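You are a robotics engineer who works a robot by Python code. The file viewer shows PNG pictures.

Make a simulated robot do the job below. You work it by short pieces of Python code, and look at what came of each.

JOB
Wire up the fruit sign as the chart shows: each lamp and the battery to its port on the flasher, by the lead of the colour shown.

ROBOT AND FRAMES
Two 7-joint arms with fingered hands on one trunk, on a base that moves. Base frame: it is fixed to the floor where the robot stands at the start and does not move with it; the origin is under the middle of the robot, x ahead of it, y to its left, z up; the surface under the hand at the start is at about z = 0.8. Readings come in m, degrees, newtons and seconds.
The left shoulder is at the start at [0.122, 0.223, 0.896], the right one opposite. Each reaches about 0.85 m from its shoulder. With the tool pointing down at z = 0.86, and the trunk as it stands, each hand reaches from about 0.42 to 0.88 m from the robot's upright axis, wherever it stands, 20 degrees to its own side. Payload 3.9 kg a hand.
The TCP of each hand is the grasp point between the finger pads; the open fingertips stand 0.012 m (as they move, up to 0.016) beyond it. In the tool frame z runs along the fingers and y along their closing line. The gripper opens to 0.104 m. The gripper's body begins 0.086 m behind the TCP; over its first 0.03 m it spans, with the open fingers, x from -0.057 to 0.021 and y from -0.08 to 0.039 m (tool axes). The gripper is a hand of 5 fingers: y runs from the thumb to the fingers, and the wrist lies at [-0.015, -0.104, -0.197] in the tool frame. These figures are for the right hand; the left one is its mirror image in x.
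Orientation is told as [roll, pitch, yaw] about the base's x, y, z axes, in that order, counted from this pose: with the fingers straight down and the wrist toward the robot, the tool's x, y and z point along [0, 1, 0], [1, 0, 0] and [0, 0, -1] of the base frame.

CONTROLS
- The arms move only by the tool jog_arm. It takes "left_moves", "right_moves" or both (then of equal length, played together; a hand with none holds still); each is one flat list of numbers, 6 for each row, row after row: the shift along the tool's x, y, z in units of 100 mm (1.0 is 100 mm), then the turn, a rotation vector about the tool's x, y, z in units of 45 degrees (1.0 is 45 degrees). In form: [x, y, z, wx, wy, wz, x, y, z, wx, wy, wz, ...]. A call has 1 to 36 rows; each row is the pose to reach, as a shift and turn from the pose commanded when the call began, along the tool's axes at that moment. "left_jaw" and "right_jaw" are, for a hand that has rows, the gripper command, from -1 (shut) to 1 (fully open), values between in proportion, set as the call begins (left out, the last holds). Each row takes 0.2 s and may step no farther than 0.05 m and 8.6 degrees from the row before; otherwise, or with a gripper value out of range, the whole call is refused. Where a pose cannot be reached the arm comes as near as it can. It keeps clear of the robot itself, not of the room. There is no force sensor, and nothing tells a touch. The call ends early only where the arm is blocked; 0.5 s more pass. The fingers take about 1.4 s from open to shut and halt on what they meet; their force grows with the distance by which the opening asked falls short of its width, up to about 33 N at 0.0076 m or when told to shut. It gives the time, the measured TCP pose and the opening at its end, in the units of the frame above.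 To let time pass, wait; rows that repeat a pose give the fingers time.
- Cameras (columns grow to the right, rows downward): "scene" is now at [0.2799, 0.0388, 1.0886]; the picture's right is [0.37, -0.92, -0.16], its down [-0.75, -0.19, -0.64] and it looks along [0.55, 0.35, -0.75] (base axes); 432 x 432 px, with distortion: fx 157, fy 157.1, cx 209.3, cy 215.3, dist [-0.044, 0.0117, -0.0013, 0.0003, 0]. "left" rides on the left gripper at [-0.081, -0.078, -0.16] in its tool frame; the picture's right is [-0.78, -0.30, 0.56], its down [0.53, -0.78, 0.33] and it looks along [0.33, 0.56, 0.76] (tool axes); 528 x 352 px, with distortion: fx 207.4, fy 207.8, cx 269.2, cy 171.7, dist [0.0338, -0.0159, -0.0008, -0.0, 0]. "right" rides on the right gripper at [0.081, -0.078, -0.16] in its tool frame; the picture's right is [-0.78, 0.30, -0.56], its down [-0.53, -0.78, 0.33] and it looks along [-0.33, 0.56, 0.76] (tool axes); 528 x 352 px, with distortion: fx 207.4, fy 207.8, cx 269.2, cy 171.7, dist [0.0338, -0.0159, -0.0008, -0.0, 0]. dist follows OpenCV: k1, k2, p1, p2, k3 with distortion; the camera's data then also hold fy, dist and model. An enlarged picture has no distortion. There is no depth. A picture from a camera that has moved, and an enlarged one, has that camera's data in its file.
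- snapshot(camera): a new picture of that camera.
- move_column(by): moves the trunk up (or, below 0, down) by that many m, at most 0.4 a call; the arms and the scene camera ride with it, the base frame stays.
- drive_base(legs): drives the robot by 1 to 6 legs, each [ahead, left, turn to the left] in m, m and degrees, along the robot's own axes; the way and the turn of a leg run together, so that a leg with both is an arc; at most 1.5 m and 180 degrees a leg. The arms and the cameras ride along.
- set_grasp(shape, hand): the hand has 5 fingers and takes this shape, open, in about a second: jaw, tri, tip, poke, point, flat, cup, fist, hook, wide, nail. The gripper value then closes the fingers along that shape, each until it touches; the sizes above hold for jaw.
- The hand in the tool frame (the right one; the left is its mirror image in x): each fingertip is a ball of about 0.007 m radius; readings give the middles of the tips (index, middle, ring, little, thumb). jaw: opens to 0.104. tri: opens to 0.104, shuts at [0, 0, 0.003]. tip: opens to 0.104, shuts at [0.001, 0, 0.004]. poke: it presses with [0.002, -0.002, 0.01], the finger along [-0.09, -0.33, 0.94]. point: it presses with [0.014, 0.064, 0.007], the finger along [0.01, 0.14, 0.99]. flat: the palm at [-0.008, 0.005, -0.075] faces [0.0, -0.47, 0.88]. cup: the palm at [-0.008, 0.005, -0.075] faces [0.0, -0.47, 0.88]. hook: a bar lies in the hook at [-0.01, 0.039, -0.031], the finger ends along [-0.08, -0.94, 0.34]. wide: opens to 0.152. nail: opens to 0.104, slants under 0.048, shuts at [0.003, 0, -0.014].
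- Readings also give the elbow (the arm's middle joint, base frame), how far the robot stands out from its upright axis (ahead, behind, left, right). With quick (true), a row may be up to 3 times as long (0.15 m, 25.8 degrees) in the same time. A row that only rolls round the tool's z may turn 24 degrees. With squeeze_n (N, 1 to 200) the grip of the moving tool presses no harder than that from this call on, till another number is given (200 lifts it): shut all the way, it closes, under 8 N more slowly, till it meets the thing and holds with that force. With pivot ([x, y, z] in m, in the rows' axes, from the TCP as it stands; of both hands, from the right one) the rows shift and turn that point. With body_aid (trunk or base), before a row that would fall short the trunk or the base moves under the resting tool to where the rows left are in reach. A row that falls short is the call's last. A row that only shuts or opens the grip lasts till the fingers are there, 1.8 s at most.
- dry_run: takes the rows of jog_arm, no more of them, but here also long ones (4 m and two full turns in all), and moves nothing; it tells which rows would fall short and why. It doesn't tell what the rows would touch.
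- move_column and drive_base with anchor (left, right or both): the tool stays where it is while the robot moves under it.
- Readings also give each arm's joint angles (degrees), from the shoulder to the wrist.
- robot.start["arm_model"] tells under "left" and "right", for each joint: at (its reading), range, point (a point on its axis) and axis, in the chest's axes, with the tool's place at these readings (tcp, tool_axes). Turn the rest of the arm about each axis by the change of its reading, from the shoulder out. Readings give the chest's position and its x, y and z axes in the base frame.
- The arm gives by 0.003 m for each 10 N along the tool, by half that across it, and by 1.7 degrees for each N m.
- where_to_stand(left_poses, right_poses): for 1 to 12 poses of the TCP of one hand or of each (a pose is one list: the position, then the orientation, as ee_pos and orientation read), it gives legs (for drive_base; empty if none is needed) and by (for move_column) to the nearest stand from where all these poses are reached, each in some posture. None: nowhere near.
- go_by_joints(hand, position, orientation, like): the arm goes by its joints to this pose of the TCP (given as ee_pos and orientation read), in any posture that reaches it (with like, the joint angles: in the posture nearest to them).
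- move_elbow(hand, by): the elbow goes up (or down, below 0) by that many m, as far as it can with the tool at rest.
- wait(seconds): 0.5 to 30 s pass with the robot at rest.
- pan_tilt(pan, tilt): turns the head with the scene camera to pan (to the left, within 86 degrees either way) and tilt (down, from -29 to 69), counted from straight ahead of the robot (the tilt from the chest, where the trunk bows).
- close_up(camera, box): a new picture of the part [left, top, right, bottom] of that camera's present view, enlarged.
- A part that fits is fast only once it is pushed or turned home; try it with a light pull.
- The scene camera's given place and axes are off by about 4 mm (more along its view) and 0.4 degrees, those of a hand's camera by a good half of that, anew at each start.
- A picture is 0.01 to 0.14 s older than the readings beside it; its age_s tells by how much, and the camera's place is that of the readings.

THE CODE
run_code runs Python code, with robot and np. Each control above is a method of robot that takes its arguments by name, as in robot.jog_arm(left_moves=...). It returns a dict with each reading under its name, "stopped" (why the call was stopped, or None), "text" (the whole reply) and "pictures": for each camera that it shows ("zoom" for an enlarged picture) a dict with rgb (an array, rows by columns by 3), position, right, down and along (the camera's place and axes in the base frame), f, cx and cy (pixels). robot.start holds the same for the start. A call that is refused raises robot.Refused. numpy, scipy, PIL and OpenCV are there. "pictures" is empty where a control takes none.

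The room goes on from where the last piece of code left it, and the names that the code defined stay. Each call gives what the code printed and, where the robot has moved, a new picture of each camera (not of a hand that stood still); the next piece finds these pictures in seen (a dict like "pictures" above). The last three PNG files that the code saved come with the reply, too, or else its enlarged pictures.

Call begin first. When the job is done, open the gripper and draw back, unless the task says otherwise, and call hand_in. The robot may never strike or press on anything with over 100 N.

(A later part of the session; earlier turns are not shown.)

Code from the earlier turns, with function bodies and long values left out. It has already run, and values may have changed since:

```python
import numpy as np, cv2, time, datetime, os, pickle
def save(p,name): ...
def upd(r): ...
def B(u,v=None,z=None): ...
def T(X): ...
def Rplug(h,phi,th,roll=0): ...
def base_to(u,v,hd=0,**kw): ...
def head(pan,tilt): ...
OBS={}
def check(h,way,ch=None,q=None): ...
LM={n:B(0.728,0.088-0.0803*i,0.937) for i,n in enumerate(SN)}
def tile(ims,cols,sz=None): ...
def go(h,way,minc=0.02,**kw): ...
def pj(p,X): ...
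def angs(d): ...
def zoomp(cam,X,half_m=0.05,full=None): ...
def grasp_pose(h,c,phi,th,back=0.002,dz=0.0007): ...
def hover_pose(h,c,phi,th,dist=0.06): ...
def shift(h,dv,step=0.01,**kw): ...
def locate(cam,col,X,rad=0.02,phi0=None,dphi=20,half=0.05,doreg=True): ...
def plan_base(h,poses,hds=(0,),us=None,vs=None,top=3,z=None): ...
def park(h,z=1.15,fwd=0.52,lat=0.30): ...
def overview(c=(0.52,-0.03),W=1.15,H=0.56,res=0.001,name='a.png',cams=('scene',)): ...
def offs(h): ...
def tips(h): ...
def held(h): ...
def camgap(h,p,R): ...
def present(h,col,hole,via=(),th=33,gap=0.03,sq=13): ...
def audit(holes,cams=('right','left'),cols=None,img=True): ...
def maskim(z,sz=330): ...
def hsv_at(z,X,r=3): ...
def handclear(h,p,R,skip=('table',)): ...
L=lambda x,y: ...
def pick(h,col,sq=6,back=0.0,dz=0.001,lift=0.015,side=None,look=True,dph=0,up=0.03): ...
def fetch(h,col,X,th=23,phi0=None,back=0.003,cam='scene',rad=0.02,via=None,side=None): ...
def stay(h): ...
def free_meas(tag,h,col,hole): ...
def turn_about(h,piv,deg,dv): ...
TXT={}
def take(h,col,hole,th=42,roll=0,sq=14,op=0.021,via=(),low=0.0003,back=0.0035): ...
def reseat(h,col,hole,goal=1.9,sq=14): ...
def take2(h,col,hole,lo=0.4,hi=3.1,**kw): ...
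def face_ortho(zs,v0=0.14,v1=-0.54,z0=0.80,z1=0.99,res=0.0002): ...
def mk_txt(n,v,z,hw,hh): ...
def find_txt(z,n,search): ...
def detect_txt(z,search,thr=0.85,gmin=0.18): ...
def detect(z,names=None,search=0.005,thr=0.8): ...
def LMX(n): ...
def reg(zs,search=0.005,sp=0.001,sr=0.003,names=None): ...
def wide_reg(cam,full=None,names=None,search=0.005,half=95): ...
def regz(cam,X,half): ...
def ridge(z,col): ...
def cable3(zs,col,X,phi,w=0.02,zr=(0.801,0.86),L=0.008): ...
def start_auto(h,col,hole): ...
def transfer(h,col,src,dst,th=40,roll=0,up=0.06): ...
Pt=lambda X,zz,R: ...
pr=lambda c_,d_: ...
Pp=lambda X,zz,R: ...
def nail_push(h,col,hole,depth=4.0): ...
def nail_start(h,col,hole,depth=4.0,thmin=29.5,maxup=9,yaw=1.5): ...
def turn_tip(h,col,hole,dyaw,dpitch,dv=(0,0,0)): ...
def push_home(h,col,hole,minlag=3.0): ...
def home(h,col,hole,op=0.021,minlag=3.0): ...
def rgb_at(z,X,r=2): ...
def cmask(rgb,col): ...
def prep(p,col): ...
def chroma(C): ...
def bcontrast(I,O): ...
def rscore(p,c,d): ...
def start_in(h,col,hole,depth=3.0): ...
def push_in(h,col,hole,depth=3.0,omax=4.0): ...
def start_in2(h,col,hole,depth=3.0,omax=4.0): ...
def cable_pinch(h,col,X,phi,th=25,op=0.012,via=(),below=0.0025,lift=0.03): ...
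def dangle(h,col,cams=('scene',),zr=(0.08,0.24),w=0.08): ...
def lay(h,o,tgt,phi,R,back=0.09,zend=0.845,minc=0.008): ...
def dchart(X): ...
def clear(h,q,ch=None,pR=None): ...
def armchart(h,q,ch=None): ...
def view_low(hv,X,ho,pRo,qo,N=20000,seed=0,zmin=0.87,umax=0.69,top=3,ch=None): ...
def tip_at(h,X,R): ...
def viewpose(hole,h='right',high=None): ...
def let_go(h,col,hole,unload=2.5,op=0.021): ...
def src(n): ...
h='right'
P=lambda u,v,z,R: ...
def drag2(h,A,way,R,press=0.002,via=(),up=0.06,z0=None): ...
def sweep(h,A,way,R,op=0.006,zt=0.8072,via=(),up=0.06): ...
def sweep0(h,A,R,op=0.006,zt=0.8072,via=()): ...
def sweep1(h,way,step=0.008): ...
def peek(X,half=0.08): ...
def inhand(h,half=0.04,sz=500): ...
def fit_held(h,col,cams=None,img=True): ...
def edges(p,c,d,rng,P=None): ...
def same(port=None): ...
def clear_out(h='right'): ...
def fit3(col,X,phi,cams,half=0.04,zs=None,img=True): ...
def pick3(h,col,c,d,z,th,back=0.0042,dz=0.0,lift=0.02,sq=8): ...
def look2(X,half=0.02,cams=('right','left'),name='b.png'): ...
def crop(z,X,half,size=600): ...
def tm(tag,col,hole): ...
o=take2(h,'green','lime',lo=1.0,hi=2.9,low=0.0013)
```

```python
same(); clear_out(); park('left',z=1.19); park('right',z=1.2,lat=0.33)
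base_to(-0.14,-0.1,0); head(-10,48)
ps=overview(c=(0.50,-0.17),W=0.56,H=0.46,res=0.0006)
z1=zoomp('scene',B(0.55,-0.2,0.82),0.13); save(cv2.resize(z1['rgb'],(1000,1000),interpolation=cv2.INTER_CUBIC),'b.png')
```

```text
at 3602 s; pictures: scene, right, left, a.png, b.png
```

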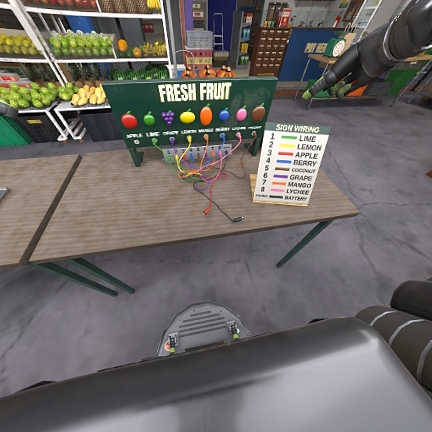

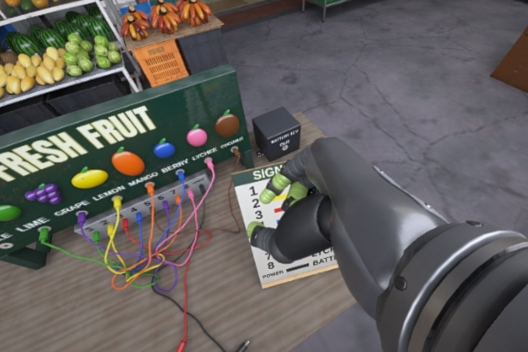

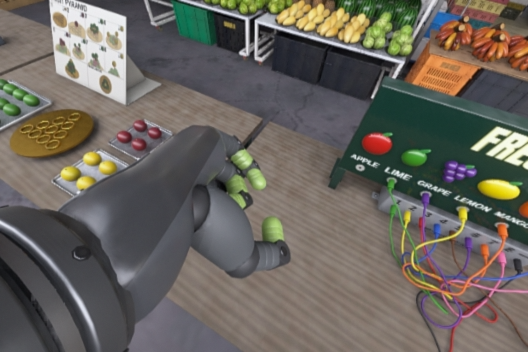

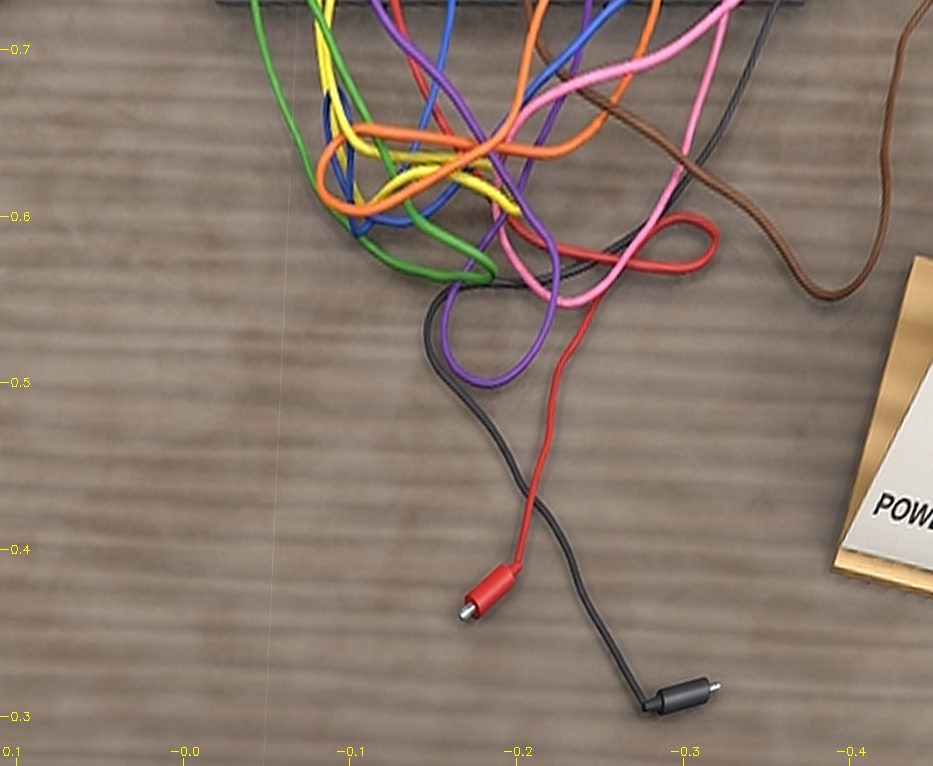

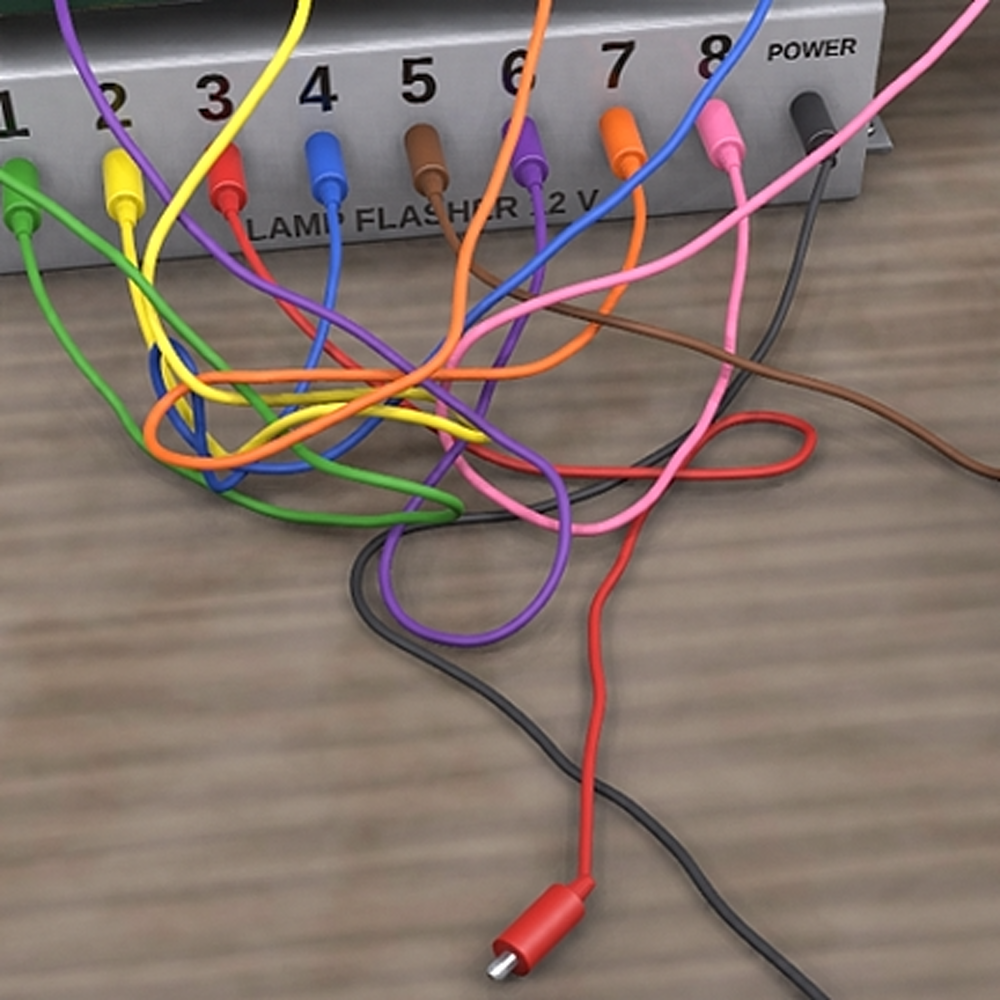

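```python
c,d,z,inf=locate('scene','red',B(0.375,-0.182,0.807),0.015,135,doreg=True); ph=angs(d)[0]; cr=c
b=plan_base(h,[grasp_pose(h,c,ph,22),hover_pose(h,c,ph,22,0.045),(B(0.31,-0.10,0.815),Rplug(h,130,24)),(B(0.33,0.03,0.815),Rplug(h,125,24))],hds=(0,10,20),us=[-0.2,-0.14,-0.08],vs=[-0.35,-0.27,-0.2,-0.12],top=4)
```

```text
locate scene red [ 0.3731 -0.1837] 131.5 {'n': [43], 'med': 0.167, 'sc': [0.64], 'blob': 1, 'reg': 18}
  base (np.float64(2.34), (-0.08, -0.2, 0.0), 24, (0.096, 'fore', 'chart'), array([ 102.,   29., -121.,  102.,  -98.,   19., -136.]))
  base (np.float64(2.29), (-0.08, -0.2, 10.0), 26, (0.096, 'fore', 'chart'), array([  96.,   46., -114.,  111., -113.,   27., -127.]))
  base (np.float64(2.26), (-0.14, -0.27, 10.0), 22, (0.096, 'fore', 'chart'), array([  98.,   30., -117.,   93.,  -96.,   23., -136.]))
  base (np.float64(2.26), (-0.08, -0.27, 10.0), 23, (0.083, 'upper', 'chart'), array([  95.,   34., -113.,  106., -119.,   29., -114.]))
at 3602 s; pictures: 8162_zoom.png, 8163_zoom.png
```

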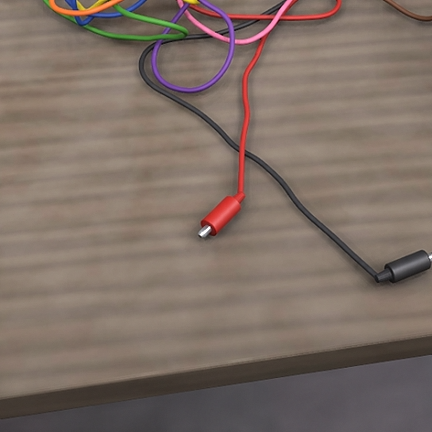

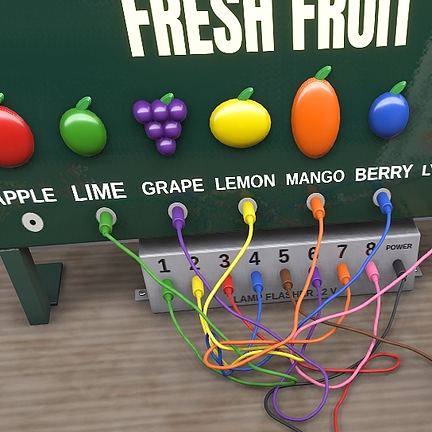

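```python
base_to(-0.085,-0.2,0); head(0,55)
ok=fetch(h,'red',cr,th=22,phi0=131,back=0.0048,rad=0.015,via=[(B(0.38,-0.28,1.15),Rplug(h,85,25)),(B(0.37,-0.18,0.96),Rplug(h,128,22))]); print(ok,offs(h)); assert ok
go(h,[(B(0.335,-0.145,0.815),Rplug(h,131,23)),(B(0.30,-0.09,0.815),Rplug(h,130,24))],step=0.006,rstep=4,minc=0.005); upd(robot.wait(seconds=0.5))
print(held(h)); fit_held(h,'red',img=False)
save(tile([zoomp('left',B(0.52,-0.16,0.81),0.15)['rgb'],zoomp('scene',B(0.53,-0.19,0.81),0.15)['rgb']],2),'b.png')
```

```text
locate scene red [ 0.3736 -0.1831] 131.5 {'n': [45], 'med': 0.171, 'sc': [0.69], 'blob': 1, 'reg': 0}
locate right red [ 0.3732 -0.1838] 132.0 {'n': [50], 'med': 0.079, 'sc': [0.8], 'blob': 1, 'reg': 4}
locate right red [ 0.3731 -0.1835] 131.8 {'n': [50], 'med': 0.124, 'sc': [0.8], 'blob': 1, 'reg': 3}
picked 0.0081 [  3.   10.3 -14.    2.3 -13.6 -14.8]
held True [  4.2   9.3 -12.9   3.5 -12.5 -15.5]
True (-2.2, 3.9, 22.0)
True
held fit (-1.4, 3.9, 24.5) [131.5  -0.6] {'n': [37], 'med': 0.07}
at 3627 s; pictures: scene, right, left, a.png, b.png
```

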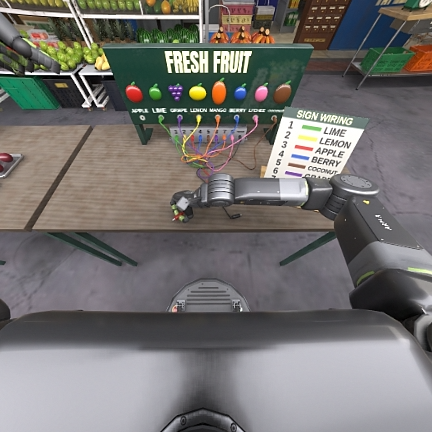

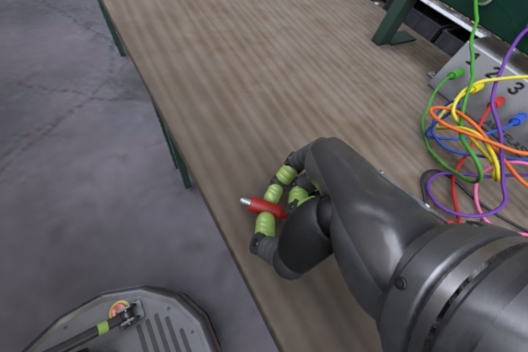

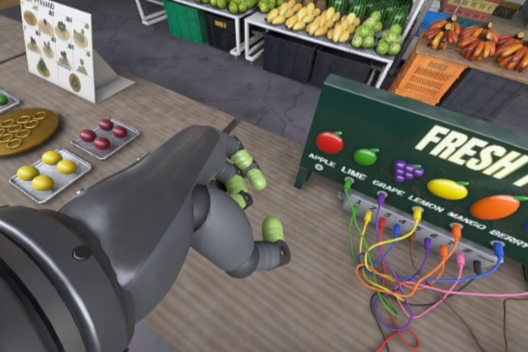

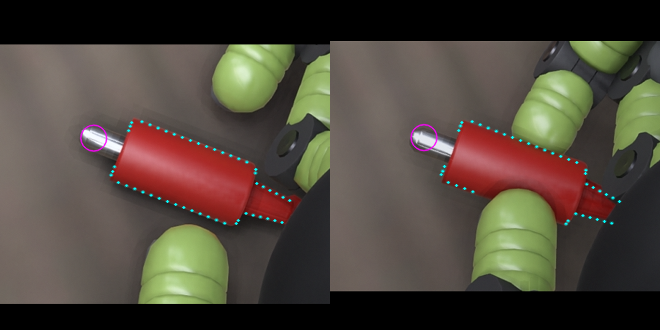

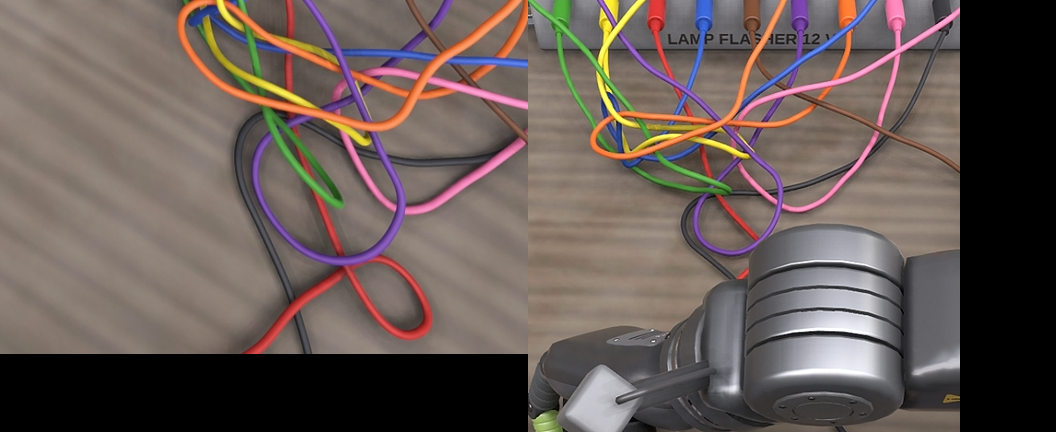

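```python
go(h,[(B(0.315,-0.02,0.815),Rplug(h,127,24)),(B(0.35,0.05,0.817),Rplug(h,118,24))],step=0.006,rstep=4,minc=0.005); print(held(h))
save(tile([zoomp('left',B(0.52,-0.10,0.81),0.15)['rgb'],zoomp('scene',B(0.53,-0.13,0.81),0.15)['rgb']],2),'b.png')
shift(h,[0,0,0.015],0.008)
r=base_to(-0.10,0.05,0,anchor='right'); print(r['stopped'],held(h))
go(h,[(B(0.42,0.12,0.82),Rplug(h,105,24)),(B(0.50,0.17,0.82),Rplug(h,90,24))],step=0.006,rstep=4,minc=0.005); upd(robot.wait(seconds=0.5)); print(held(h)); fit_held(h,'red',img=False)
save(cv2.resize(zoomp('scene',B(0.55,-0.05,0.81),0.2)['rgb'],(800,800)),'a.png')
```

```text
True
None True
True
held fit (-1.2, 4.4, 26.8) [89. -3.] {'n': [37], 'med': 0.109}
at 3646 s; pictures: scene, right, left, b.png, a.png
```

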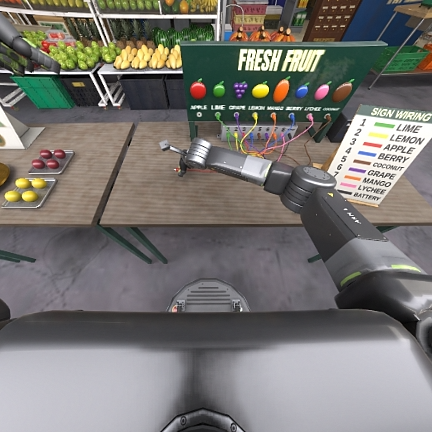

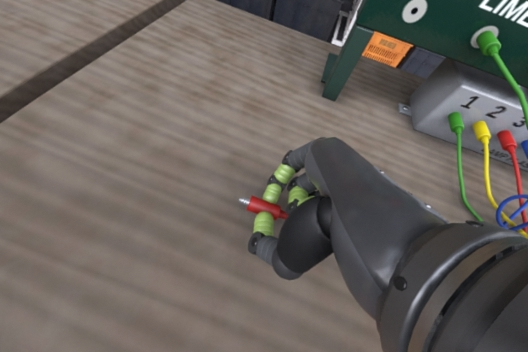

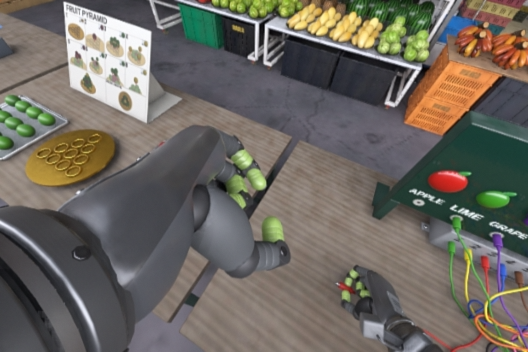

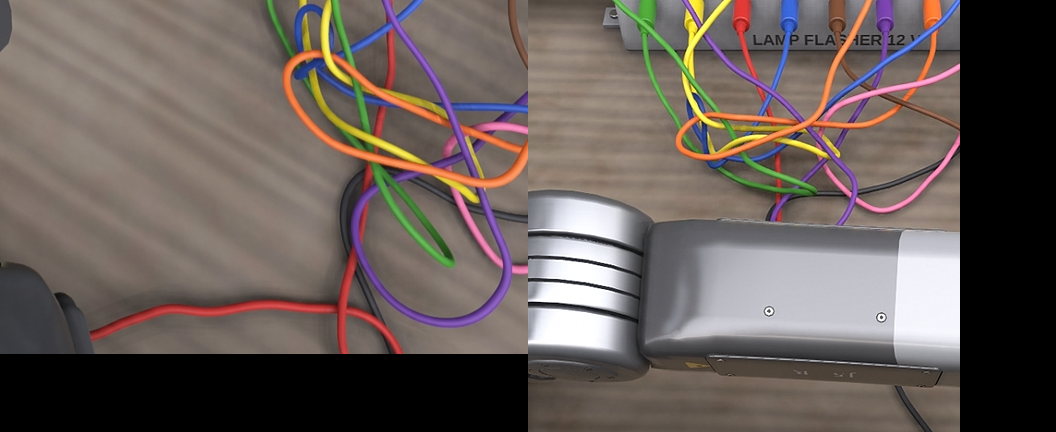

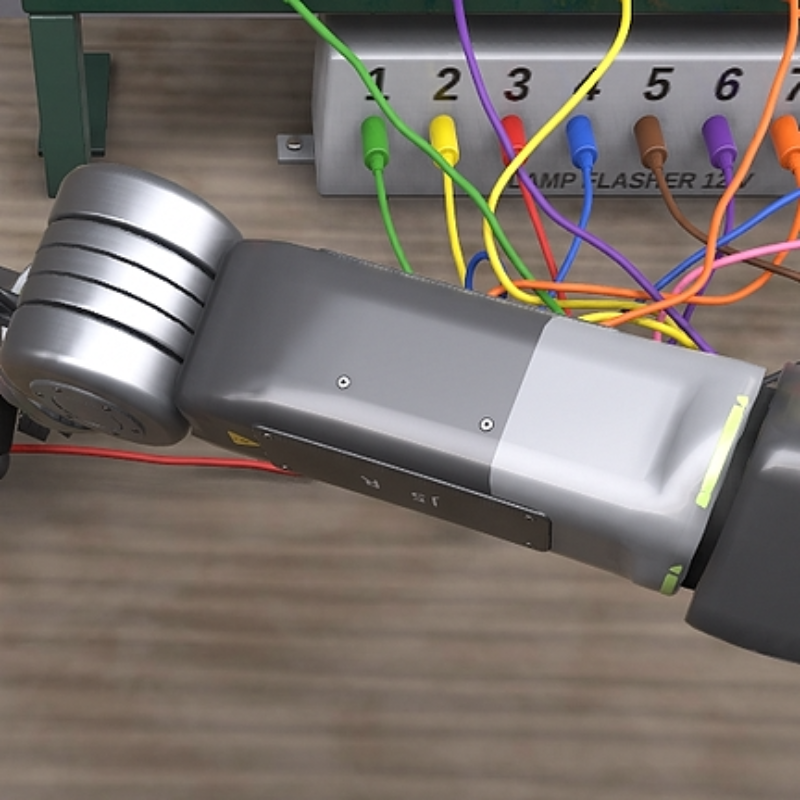

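```python
print(list(OBS.keys()))
go(h,[(B(0.54,0.15,0.88),Rplug(h,70,27))],step=0.008,rstep=4,minc=0.005)
r=base_to(-0.06,0.2,0,anchor='right'); print(r['stopped'],held(h))
go(h,[(B(0.58,0.12,0.93),Rplug(h,40,30)),(B(0.61,0.10,0.955),Rplug(h,12,30))],step=0.008,rstep=4,minc=0.005)
r=base_to(-0.025,0.33,0,anchor='right'); print(r['stopped'],held(h)); head(-25,42); fit_held(h,'red',img=False)
save(cv2.resize(zoomp('scene',B(0.58,-0.07,0.85),0.2)['rgb'],(800,800)),'a.png')
vp=viewpose('apple',h); print(T(vp[0]),check('left',[(vp[0]+B(-0.05,0.03,0.1),vp[1]),vp]))
```

```text
['table', 'sign', 'lamps', 'batt', 'chart', 'mango', 'post1', 'post2', 'plate', 'flasher', 'leg']
None True
None True
held fit (-1.5, 3.7, 24.4) [13.5  5.2] {'n': [38], 'med': 0.094}
[0.645  0.3449 1.0453] ((0.234, 'cam', 'sign'), np.float64(0.0), 25, array([ 93.,  18., -64.,  55.,  86., -66.,  50.]))
at 3661 s; pictures: scene, right, left, a.png
```

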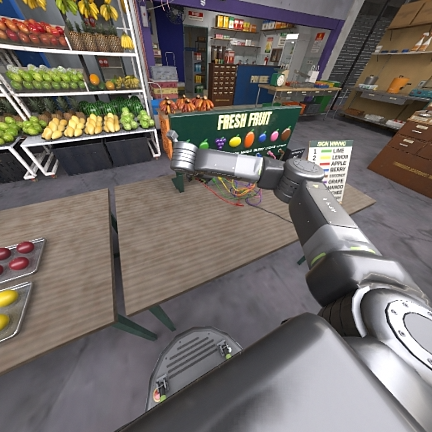

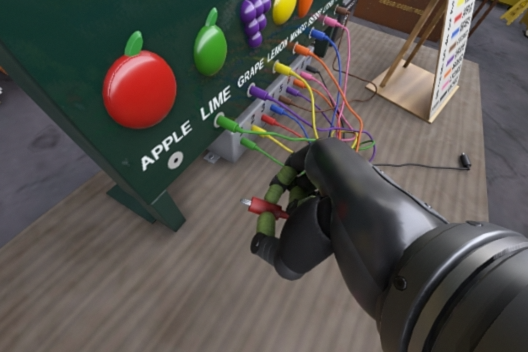

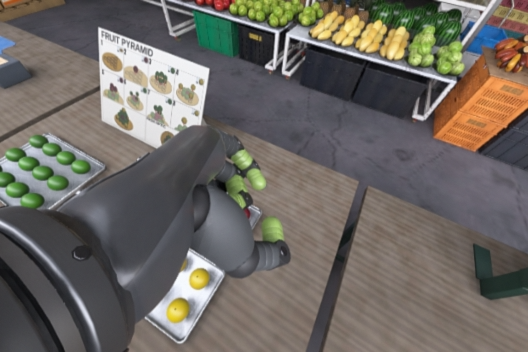

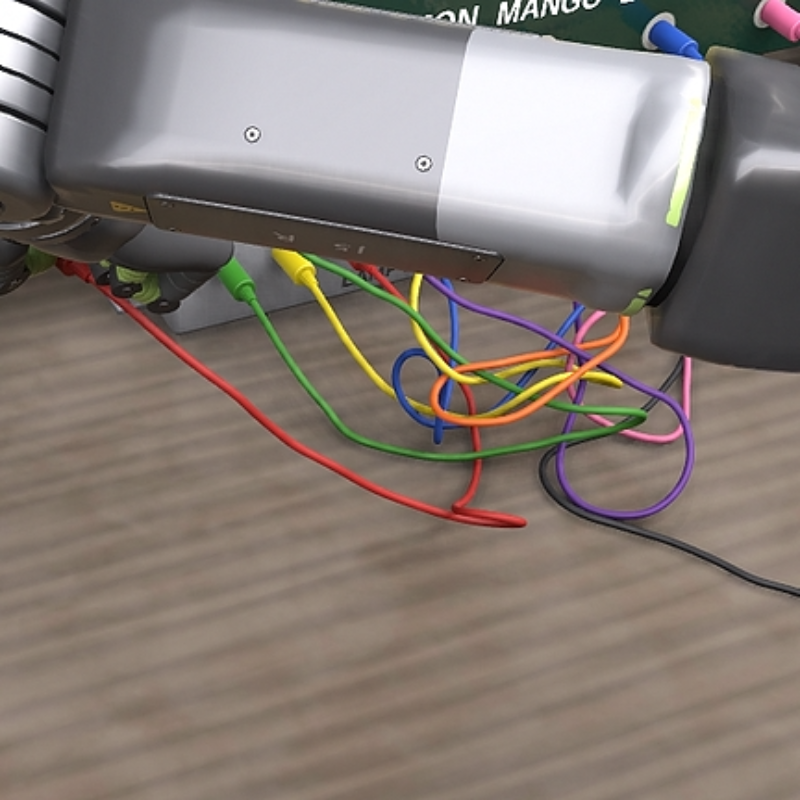

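```python
same('p3'); print(OBS['sign'].round(3)[::2])
present(h,'red','apple',via=[],th=30)
```

```text
[[-0.    -0.    -1.     0.905]
 [ 0.    -1.     0.    -0.53 ]
 [ 1.    -0.    -0.    -0.76 ]
 [-1.    -0.    -0.     0.729]
 [ 0.     1.    -0.    -0.14 ]
 [-0.    -0.     1.    -1.19 ]]
first tip [-29.6  -4.1  -0.9] ang 1.7 9.5 hold (-2.2, 3.7, 20.3) n [36, 17] med 0.10 reg [5, 7] op 6.5
second tip [-29.6  -4.1  -0.9] ang 1.7 9.5 hold (-2.2, 3.7, 20.3) n [36, 17] med 0.10 reg [5, 7] op 6.5
at 3667 s; pictures: scene, right, left, a.png
```

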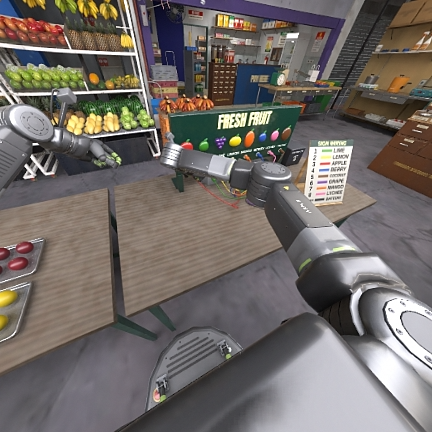

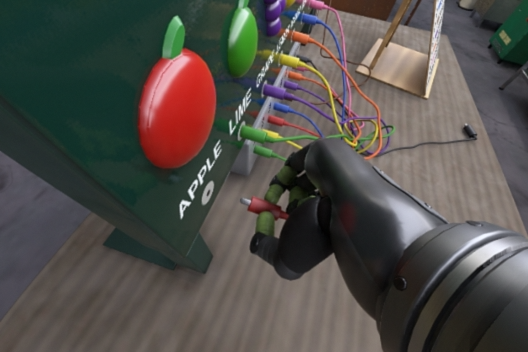

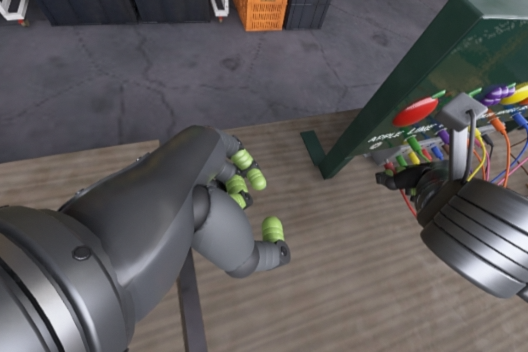

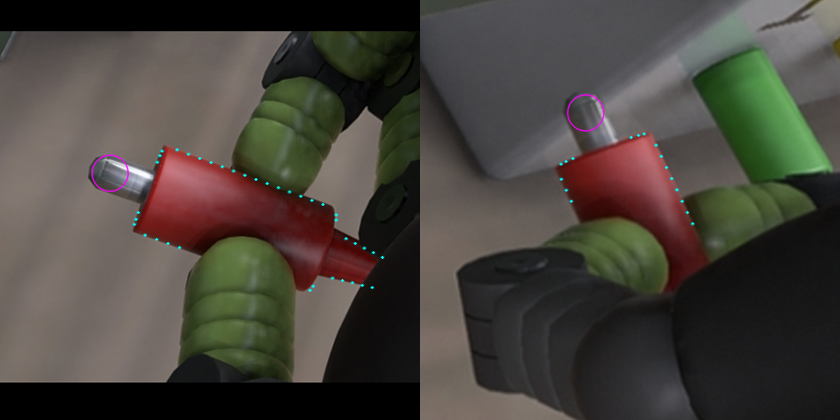

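```python
ok=nail_start(h,'red','apple',depth=3.7,thmin=29.5,maxup=13,yaw=2); print(ok)
if ok: print(let_go(h,'red','apple',unload=2.0,op=0.024))
```

```text
lean 29.5 camera gap at start 0.0397
near tip [-7.4  1.4  1.9] ang 2.3 11.2 hold (-2.5, 3.6, 18.7) n [36, 16] med 0.10 reg [3, 7] op 6.5
servo tip [-1.2 -0.6 -0.8] ang 2.2 10.6 hold (-2.4, 3.7, 19.4) n [36, 14] med 0.09 reg [3, 8] op 6.5
servo tip [-1.3 -0.3 -1. ] ang 2.4 10.8 hold (-2.1, 3.7, 19.1) n [36, 15] med 0.08 reg [2, 8] op 6.5
servo tip [-2.3 -0.2 -0. ] ang 2.4 11.2 hold (-1.7, 3.7, 18.7) n [36, 15] med 0.10 reg [3, 8] op 6.5
push 1.4 tip [-0.7 -0.3  0.5] ang 2.1 10.8 hold (-2.2, 3.7, 19.1) n [36, 14] med 0.09 reg [3, 8] op 6.5
push 1.4 tip [ 0.4 -0.5 -0.1] ang 1.0 10.5 hold (-1.8, 3.5, 19.5) n [36, 14] med 0.08 reg [3, 8] op 6.5
push 1.4 tip [ 1.3 -0.4 -0.2] ang 0.7 9.2 hold (-1.8, 3.3, 20.7) n [34, 14] med 0.08 reg [2, 8] op 6.5
push 1.7 tip [ 2.2 -0.7 -0.5] ang 0.7 7.1 hold (-2.3, 3.0, 22.7) n [37, 15] med 0.09 reg [2, 8] op 6.5
push 1.7 tip [ 2.7 -0.8 -0.6] ang 1.1 6.2 hold (-2.8, 2.6, 23.5) n [36, 14] med 0.09 reg [2, 8] op 6.6
push 1.7 tip [ 3.5 -0.1  0.5] ang 3.0 6.8 hold (-3.0, 2.3, 22.9) n [34, 13] med 0.12 reg [2, 8] op 6.7
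push 1.7 tip [ 4.1 -0.1  0.4] ang 2.4 5.9 hold (-2.4, 1.9, 23.9) n [32, 13] med 0.11 reg [1, 8] op 6.6
camera gap 0.0274
True
seat apple red tip [ 4.2 -0.2  0.1] ang 1.2 4.2 {'n': [50, 23], 'med': 0.071, 'sc': [0.8, 0.33]}
[ 4.173  -0.218   0.1149]
at 3681 s; pictures: scene, right, a.png
```

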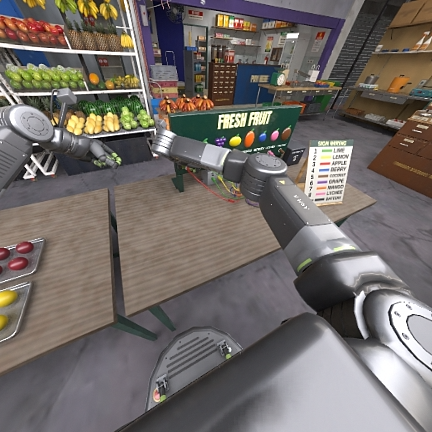

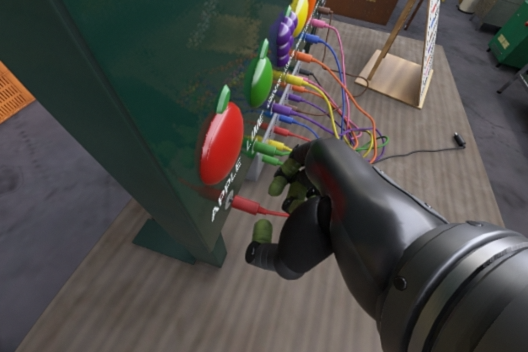

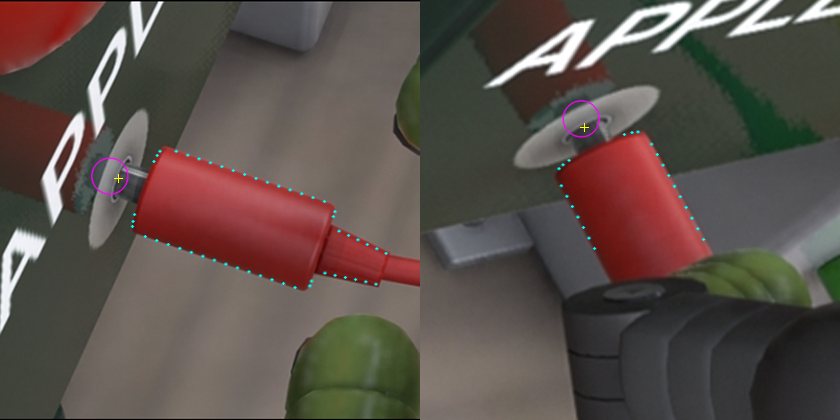

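```python
o=take2(h,'red','apple',lo=0.9,hi=2.8,low=0.0010); print(o,tips(h))
print(home(h,'red','apple'))
```

```text
seat apple red tip [ 4.1 -0.3  0.1] ang 0.9 4.3 {'n': [47, 46], 'med': 0.116, 'sc': [0.74, 0.73]}
regrasp err [-0.4049 -1.0677  0.2595] 5
regrasp err [-0.1171 -0.6879 -0.2322]
held tip [ 3.9  0.  -0. ] ang 2.5 3.3 hold (1.2, 3.5, 38.6) n [31, 15] med 0.08 reg [7, 9] op 8.4
(1.2, 3.5, 38.6) [  1.2  11.    4.1  -0.7 -11.9   2.9]
push 0.5 tip [3.9 0.  0. ] ang 2.8 2.8 hold (1.0, 3.5, 39.1) n [31, 15] med 0.10 reg [7, 9] op 7.3
push 2.0 tip [3.9 0.1 0.2] ang 2.5 2.0 hold (0.9, 3.1, 39.8) n [30, 14] med 0.08 reg [7, 9] op 7.5
push 2.0 tip [4.4 0.3 0.3] ang 5.9 0.6 hold (1.2, 2.5, 41.2) n [30, 13] med 0.10 reg [7, 10] op 9.5
push 2.0 tip [4.9 0.3 0.5] ang 4.6 0.0 hold (1.3, 2.0, 41.7) n [30, 12] med 0.09 reg [7, 10] op 10.0
push 2.0 tip [ 8.9 -0.2 -0.3] ang -0.3 -0.7 hold (2.2, 3.0, 42.5) n [26, 11] med 0.11 reg [7, 10] op 9.9
push 1.5 tip [ 8.9 -0.1  0. ] ang 0.6 0.2 hold (2.1, 2.6, 41.5) n [27, 10] med 0.09 reg [6, 10] op 10.0
lag 4.9
seat apple red tip [ 9.  -0.5 -0.1] ang -0.2 1.3 {'n': [45, 40], 'med': 0.108, 'sc': [0.7, 0.62]}
SEATED apple red
True
at 3707 s; pictures: scene, right, left, a.png
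```

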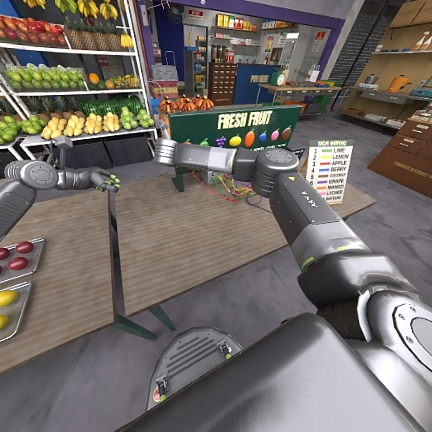

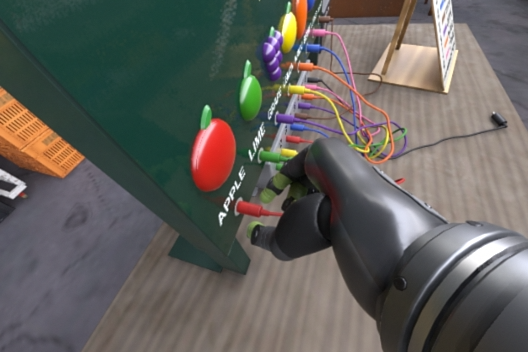

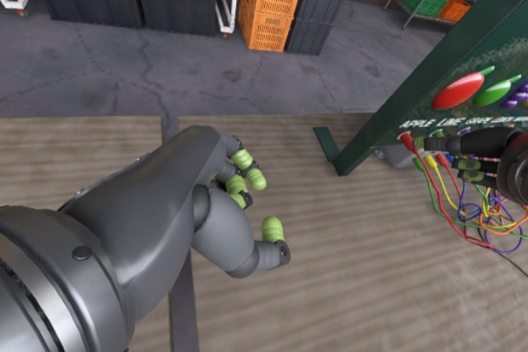

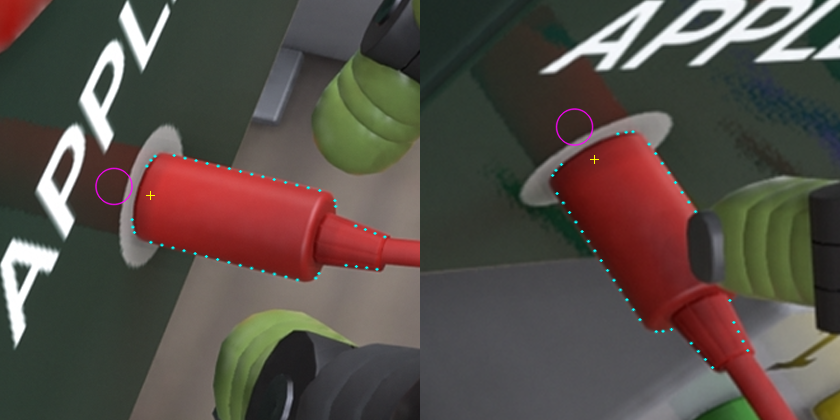

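```python
same(); clear_out(); park('left',z=1.2); park('right',z=1.22,lat=0.33)
base_to(-0.10,-0.45,0); head(0,45)
ps=overview(c=(0.55,-0.45),W=0.85,H=0.62,res=0.0008,cams=('scene','left','right'))
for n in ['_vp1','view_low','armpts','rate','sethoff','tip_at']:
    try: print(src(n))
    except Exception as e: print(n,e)
print(T(LM['batt']),OBS['batt'].round(3)[::2],OBS['plate'].round(3)[::2],OBS['leg'].round(3)[::2]); print([k for k in LM]); print({k:T(v).round(3).tolist() for k,v in TXT.items()} if isinstance(TXT,dict) and all(isinstance(v,np.ndarray) and v.shape==(3,) for v in TXT.values()) else list(TXT))
```

```text
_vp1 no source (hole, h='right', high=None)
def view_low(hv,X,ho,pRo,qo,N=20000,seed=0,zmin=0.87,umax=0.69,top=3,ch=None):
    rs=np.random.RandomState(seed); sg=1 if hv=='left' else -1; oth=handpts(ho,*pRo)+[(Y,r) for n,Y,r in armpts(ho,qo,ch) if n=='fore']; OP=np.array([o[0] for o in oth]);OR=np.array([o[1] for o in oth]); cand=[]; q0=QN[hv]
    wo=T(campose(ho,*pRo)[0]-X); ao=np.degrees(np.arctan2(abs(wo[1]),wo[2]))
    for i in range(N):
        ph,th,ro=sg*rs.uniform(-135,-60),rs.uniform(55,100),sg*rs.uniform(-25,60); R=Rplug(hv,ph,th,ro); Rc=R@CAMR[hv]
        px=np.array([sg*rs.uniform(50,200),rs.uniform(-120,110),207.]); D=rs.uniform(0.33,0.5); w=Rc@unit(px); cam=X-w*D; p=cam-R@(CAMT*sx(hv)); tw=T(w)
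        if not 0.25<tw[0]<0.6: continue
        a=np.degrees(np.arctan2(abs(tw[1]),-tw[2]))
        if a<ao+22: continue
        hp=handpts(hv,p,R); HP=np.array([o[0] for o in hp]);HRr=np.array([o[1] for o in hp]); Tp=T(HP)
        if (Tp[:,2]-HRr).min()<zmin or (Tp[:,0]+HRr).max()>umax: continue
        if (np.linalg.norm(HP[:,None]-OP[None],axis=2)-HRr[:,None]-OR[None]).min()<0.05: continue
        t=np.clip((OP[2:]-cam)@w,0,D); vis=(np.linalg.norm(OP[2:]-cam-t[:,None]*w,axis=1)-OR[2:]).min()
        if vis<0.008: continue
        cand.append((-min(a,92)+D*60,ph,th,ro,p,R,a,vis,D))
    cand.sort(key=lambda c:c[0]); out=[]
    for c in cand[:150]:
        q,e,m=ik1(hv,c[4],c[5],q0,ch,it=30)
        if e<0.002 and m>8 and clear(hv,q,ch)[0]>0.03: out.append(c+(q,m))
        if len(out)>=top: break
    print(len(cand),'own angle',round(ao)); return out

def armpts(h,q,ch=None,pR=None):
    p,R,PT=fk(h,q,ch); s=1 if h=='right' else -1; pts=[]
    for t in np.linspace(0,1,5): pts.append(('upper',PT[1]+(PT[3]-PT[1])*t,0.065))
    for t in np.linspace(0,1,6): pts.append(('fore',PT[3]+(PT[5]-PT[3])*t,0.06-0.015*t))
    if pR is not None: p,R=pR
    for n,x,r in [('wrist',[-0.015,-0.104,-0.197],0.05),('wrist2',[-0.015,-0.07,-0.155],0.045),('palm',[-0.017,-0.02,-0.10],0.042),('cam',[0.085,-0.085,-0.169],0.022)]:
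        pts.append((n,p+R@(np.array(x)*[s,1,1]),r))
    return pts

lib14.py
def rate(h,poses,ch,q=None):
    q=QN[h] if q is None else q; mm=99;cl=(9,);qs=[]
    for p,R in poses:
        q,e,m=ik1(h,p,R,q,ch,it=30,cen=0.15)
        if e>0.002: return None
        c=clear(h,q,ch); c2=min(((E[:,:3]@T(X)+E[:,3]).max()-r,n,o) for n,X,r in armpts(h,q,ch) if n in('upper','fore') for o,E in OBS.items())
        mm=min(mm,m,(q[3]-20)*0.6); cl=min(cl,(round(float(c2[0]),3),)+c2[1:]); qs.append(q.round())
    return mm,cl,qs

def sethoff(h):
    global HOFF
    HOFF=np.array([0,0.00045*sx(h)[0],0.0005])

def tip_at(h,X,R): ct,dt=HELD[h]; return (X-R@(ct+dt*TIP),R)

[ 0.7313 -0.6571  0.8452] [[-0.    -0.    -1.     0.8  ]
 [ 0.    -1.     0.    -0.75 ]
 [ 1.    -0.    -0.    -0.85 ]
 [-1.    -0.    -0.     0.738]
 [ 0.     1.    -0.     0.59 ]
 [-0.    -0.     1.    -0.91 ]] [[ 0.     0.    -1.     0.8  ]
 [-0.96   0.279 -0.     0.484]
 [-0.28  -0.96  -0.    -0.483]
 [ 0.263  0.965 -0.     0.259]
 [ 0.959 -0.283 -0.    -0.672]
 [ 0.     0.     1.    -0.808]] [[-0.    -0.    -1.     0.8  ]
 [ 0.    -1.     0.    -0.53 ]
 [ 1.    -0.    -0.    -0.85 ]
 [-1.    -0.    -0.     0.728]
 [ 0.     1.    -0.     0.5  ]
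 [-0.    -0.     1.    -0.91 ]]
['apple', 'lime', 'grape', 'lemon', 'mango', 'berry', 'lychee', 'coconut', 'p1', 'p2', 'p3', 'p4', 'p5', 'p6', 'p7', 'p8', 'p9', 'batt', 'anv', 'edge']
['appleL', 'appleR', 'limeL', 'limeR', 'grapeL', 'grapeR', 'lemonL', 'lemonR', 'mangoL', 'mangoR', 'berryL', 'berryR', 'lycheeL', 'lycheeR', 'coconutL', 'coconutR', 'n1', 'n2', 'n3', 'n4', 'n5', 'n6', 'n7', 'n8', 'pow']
at 3722 s; pictures: scene, right, left, a.png
```

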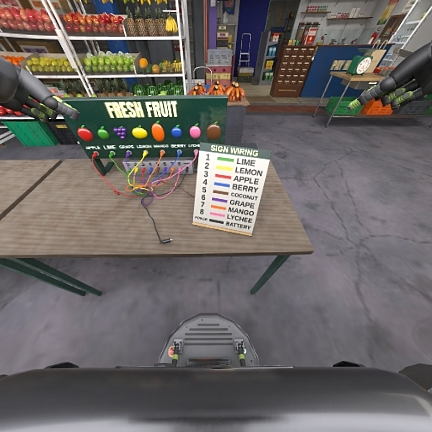

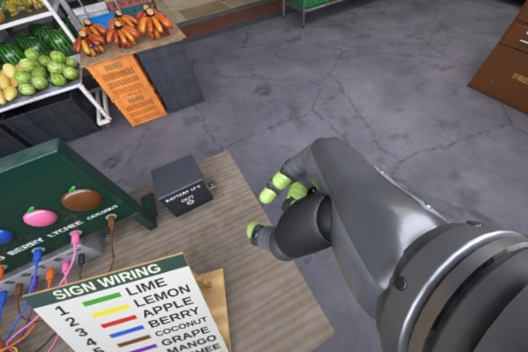

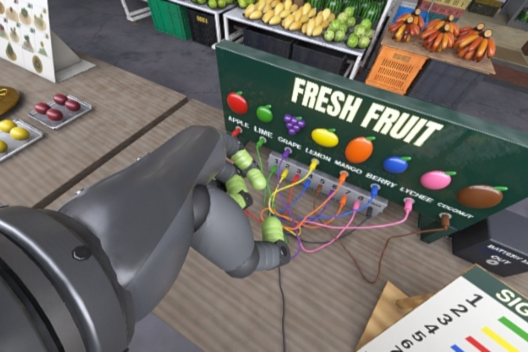

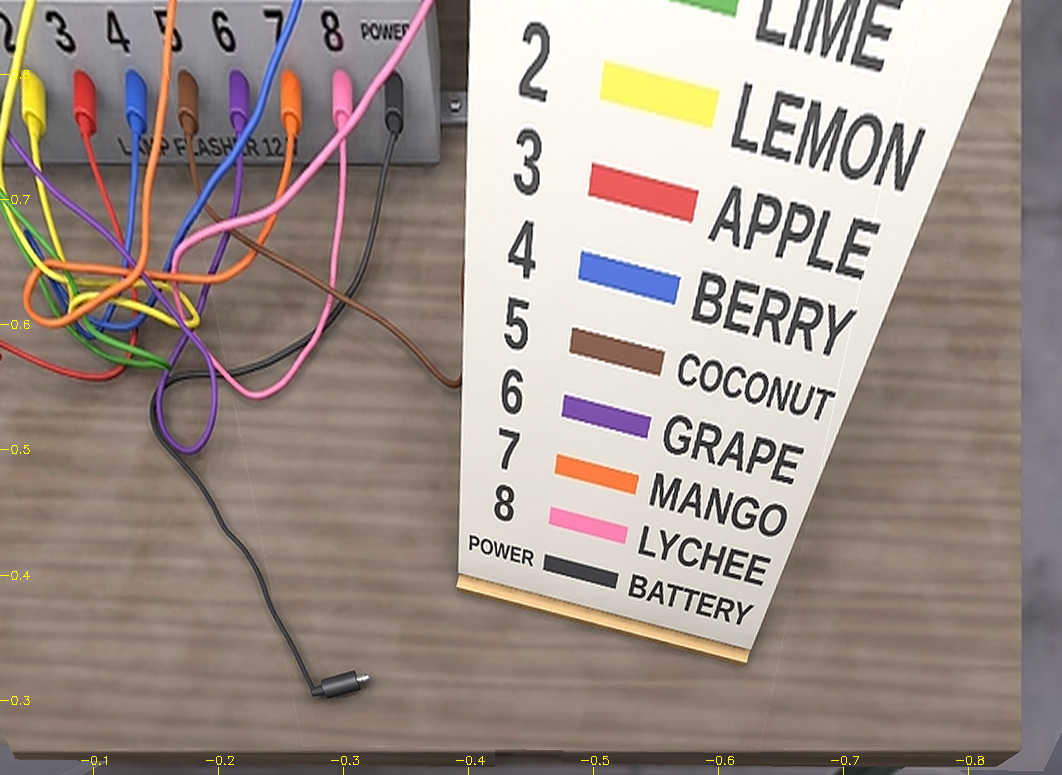

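```python
z=zoomp('right',LM['batt']+B(0.02,0.03,0),0.14); z2=zoomp('left',LM['batt']+B(0.0,0.03,0),0.14)
im=z['rgb'].copy(); f=z
cv2.drawMarker(im,tuple(pj(z,LM['batt']).astype(int).tolist()),(0,255,255),cv2.MARKER_CROSS,8,1)
save(tile([cv2.resize(im,None,fx=1.6,fy=1.6),cv2.resize(z2['rgb'],None,fx=1.6,fy=1.6)],2),'a.png')
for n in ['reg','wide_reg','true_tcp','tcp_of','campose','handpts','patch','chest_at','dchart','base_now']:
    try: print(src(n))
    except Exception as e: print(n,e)
print(TXT['pow'].keys() if isinstance(TXT['pow'],dict) else [getattr(x,'shape',x) for x in TXT['pow']])
```

```text
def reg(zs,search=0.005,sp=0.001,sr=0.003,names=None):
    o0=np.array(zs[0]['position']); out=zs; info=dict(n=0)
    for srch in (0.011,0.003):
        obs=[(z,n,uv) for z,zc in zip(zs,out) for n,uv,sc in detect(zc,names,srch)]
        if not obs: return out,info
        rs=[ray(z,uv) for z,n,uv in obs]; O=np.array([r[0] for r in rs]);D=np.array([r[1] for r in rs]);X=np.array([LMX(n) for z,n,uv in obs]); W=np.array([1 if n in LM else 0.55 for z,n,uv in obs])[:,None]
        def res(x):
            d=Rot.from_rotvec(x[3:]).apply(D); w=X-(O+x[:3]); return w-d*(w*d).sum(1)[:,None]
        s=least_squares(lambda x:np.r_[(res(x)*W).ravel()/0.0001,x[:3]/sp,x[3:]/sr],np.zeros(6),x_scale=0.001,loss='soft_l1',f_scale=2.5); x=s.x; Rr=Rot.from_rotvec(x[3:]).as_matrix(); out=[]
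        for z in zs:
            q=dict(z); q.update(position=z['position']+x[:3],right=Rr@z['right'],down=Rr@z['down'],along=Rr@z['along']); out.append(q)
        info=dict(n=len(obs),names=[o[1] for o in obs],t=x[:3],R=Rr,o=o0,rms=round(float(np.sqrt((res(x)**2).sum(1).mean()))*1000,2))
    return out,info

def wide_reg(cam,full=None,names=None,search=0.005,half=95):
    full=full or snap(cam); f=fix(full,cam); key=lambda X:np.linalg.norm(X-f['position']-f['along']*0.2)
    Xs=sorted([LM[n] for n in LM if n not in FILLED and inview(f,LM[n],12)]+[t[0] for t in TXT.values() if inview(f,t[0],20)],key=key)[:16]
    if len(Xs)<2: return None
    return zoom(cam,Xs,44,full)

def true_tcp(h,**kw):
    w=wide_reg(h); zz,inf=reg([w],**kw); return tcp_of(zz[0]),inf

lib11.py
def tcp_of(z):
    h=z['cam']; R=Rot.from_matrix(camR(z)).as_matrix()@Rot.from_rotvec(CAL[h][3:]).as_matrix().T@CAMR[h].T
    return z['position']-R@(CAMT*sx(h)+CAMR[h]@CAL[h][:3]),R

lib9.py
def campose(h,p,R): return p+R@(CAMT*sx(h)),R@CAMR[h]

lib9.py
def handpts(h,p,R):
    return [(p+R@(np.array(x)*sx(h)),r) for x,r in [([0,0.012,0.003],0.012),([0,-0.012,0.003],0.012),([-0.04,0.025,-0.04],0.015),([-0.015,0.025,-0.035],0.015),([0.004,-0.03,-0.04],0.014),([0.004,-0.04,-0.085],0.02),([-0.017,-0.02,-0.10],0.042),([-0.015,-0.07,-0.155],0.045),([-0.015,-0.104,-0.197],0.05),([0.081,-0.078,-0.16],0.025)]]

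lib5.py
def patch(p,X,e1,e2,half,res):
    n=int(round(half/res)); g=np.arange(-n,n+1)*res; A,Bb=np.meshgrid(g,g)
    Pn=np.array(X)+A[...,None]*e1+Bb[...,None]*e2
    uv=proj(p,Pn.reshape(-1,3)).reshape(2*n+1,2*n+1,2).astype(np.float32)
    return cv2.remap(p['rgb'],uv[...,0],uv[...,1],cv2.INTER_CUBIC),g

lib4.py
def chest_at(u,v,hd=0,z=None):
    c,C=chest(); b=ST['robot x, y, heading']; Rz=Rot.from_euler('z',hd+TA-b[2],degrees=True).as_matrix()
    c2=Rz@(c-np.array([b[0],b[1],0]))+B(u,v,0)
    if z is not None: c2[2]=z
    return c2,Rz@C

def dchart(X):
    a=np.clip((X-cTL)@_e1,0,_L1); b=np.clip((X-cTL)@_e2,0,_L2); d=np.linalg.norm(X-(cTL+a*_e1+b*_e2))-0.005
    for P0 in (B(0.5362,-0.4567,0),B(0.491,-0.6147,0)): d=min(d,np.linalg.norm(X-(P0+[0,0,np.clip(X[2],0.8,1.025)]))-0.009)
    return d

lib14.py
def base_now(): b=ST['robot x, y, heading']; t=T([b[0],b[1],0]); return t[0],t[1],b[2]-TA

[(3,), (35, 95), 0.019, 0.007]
at 3722 s; pictures: a.png
```

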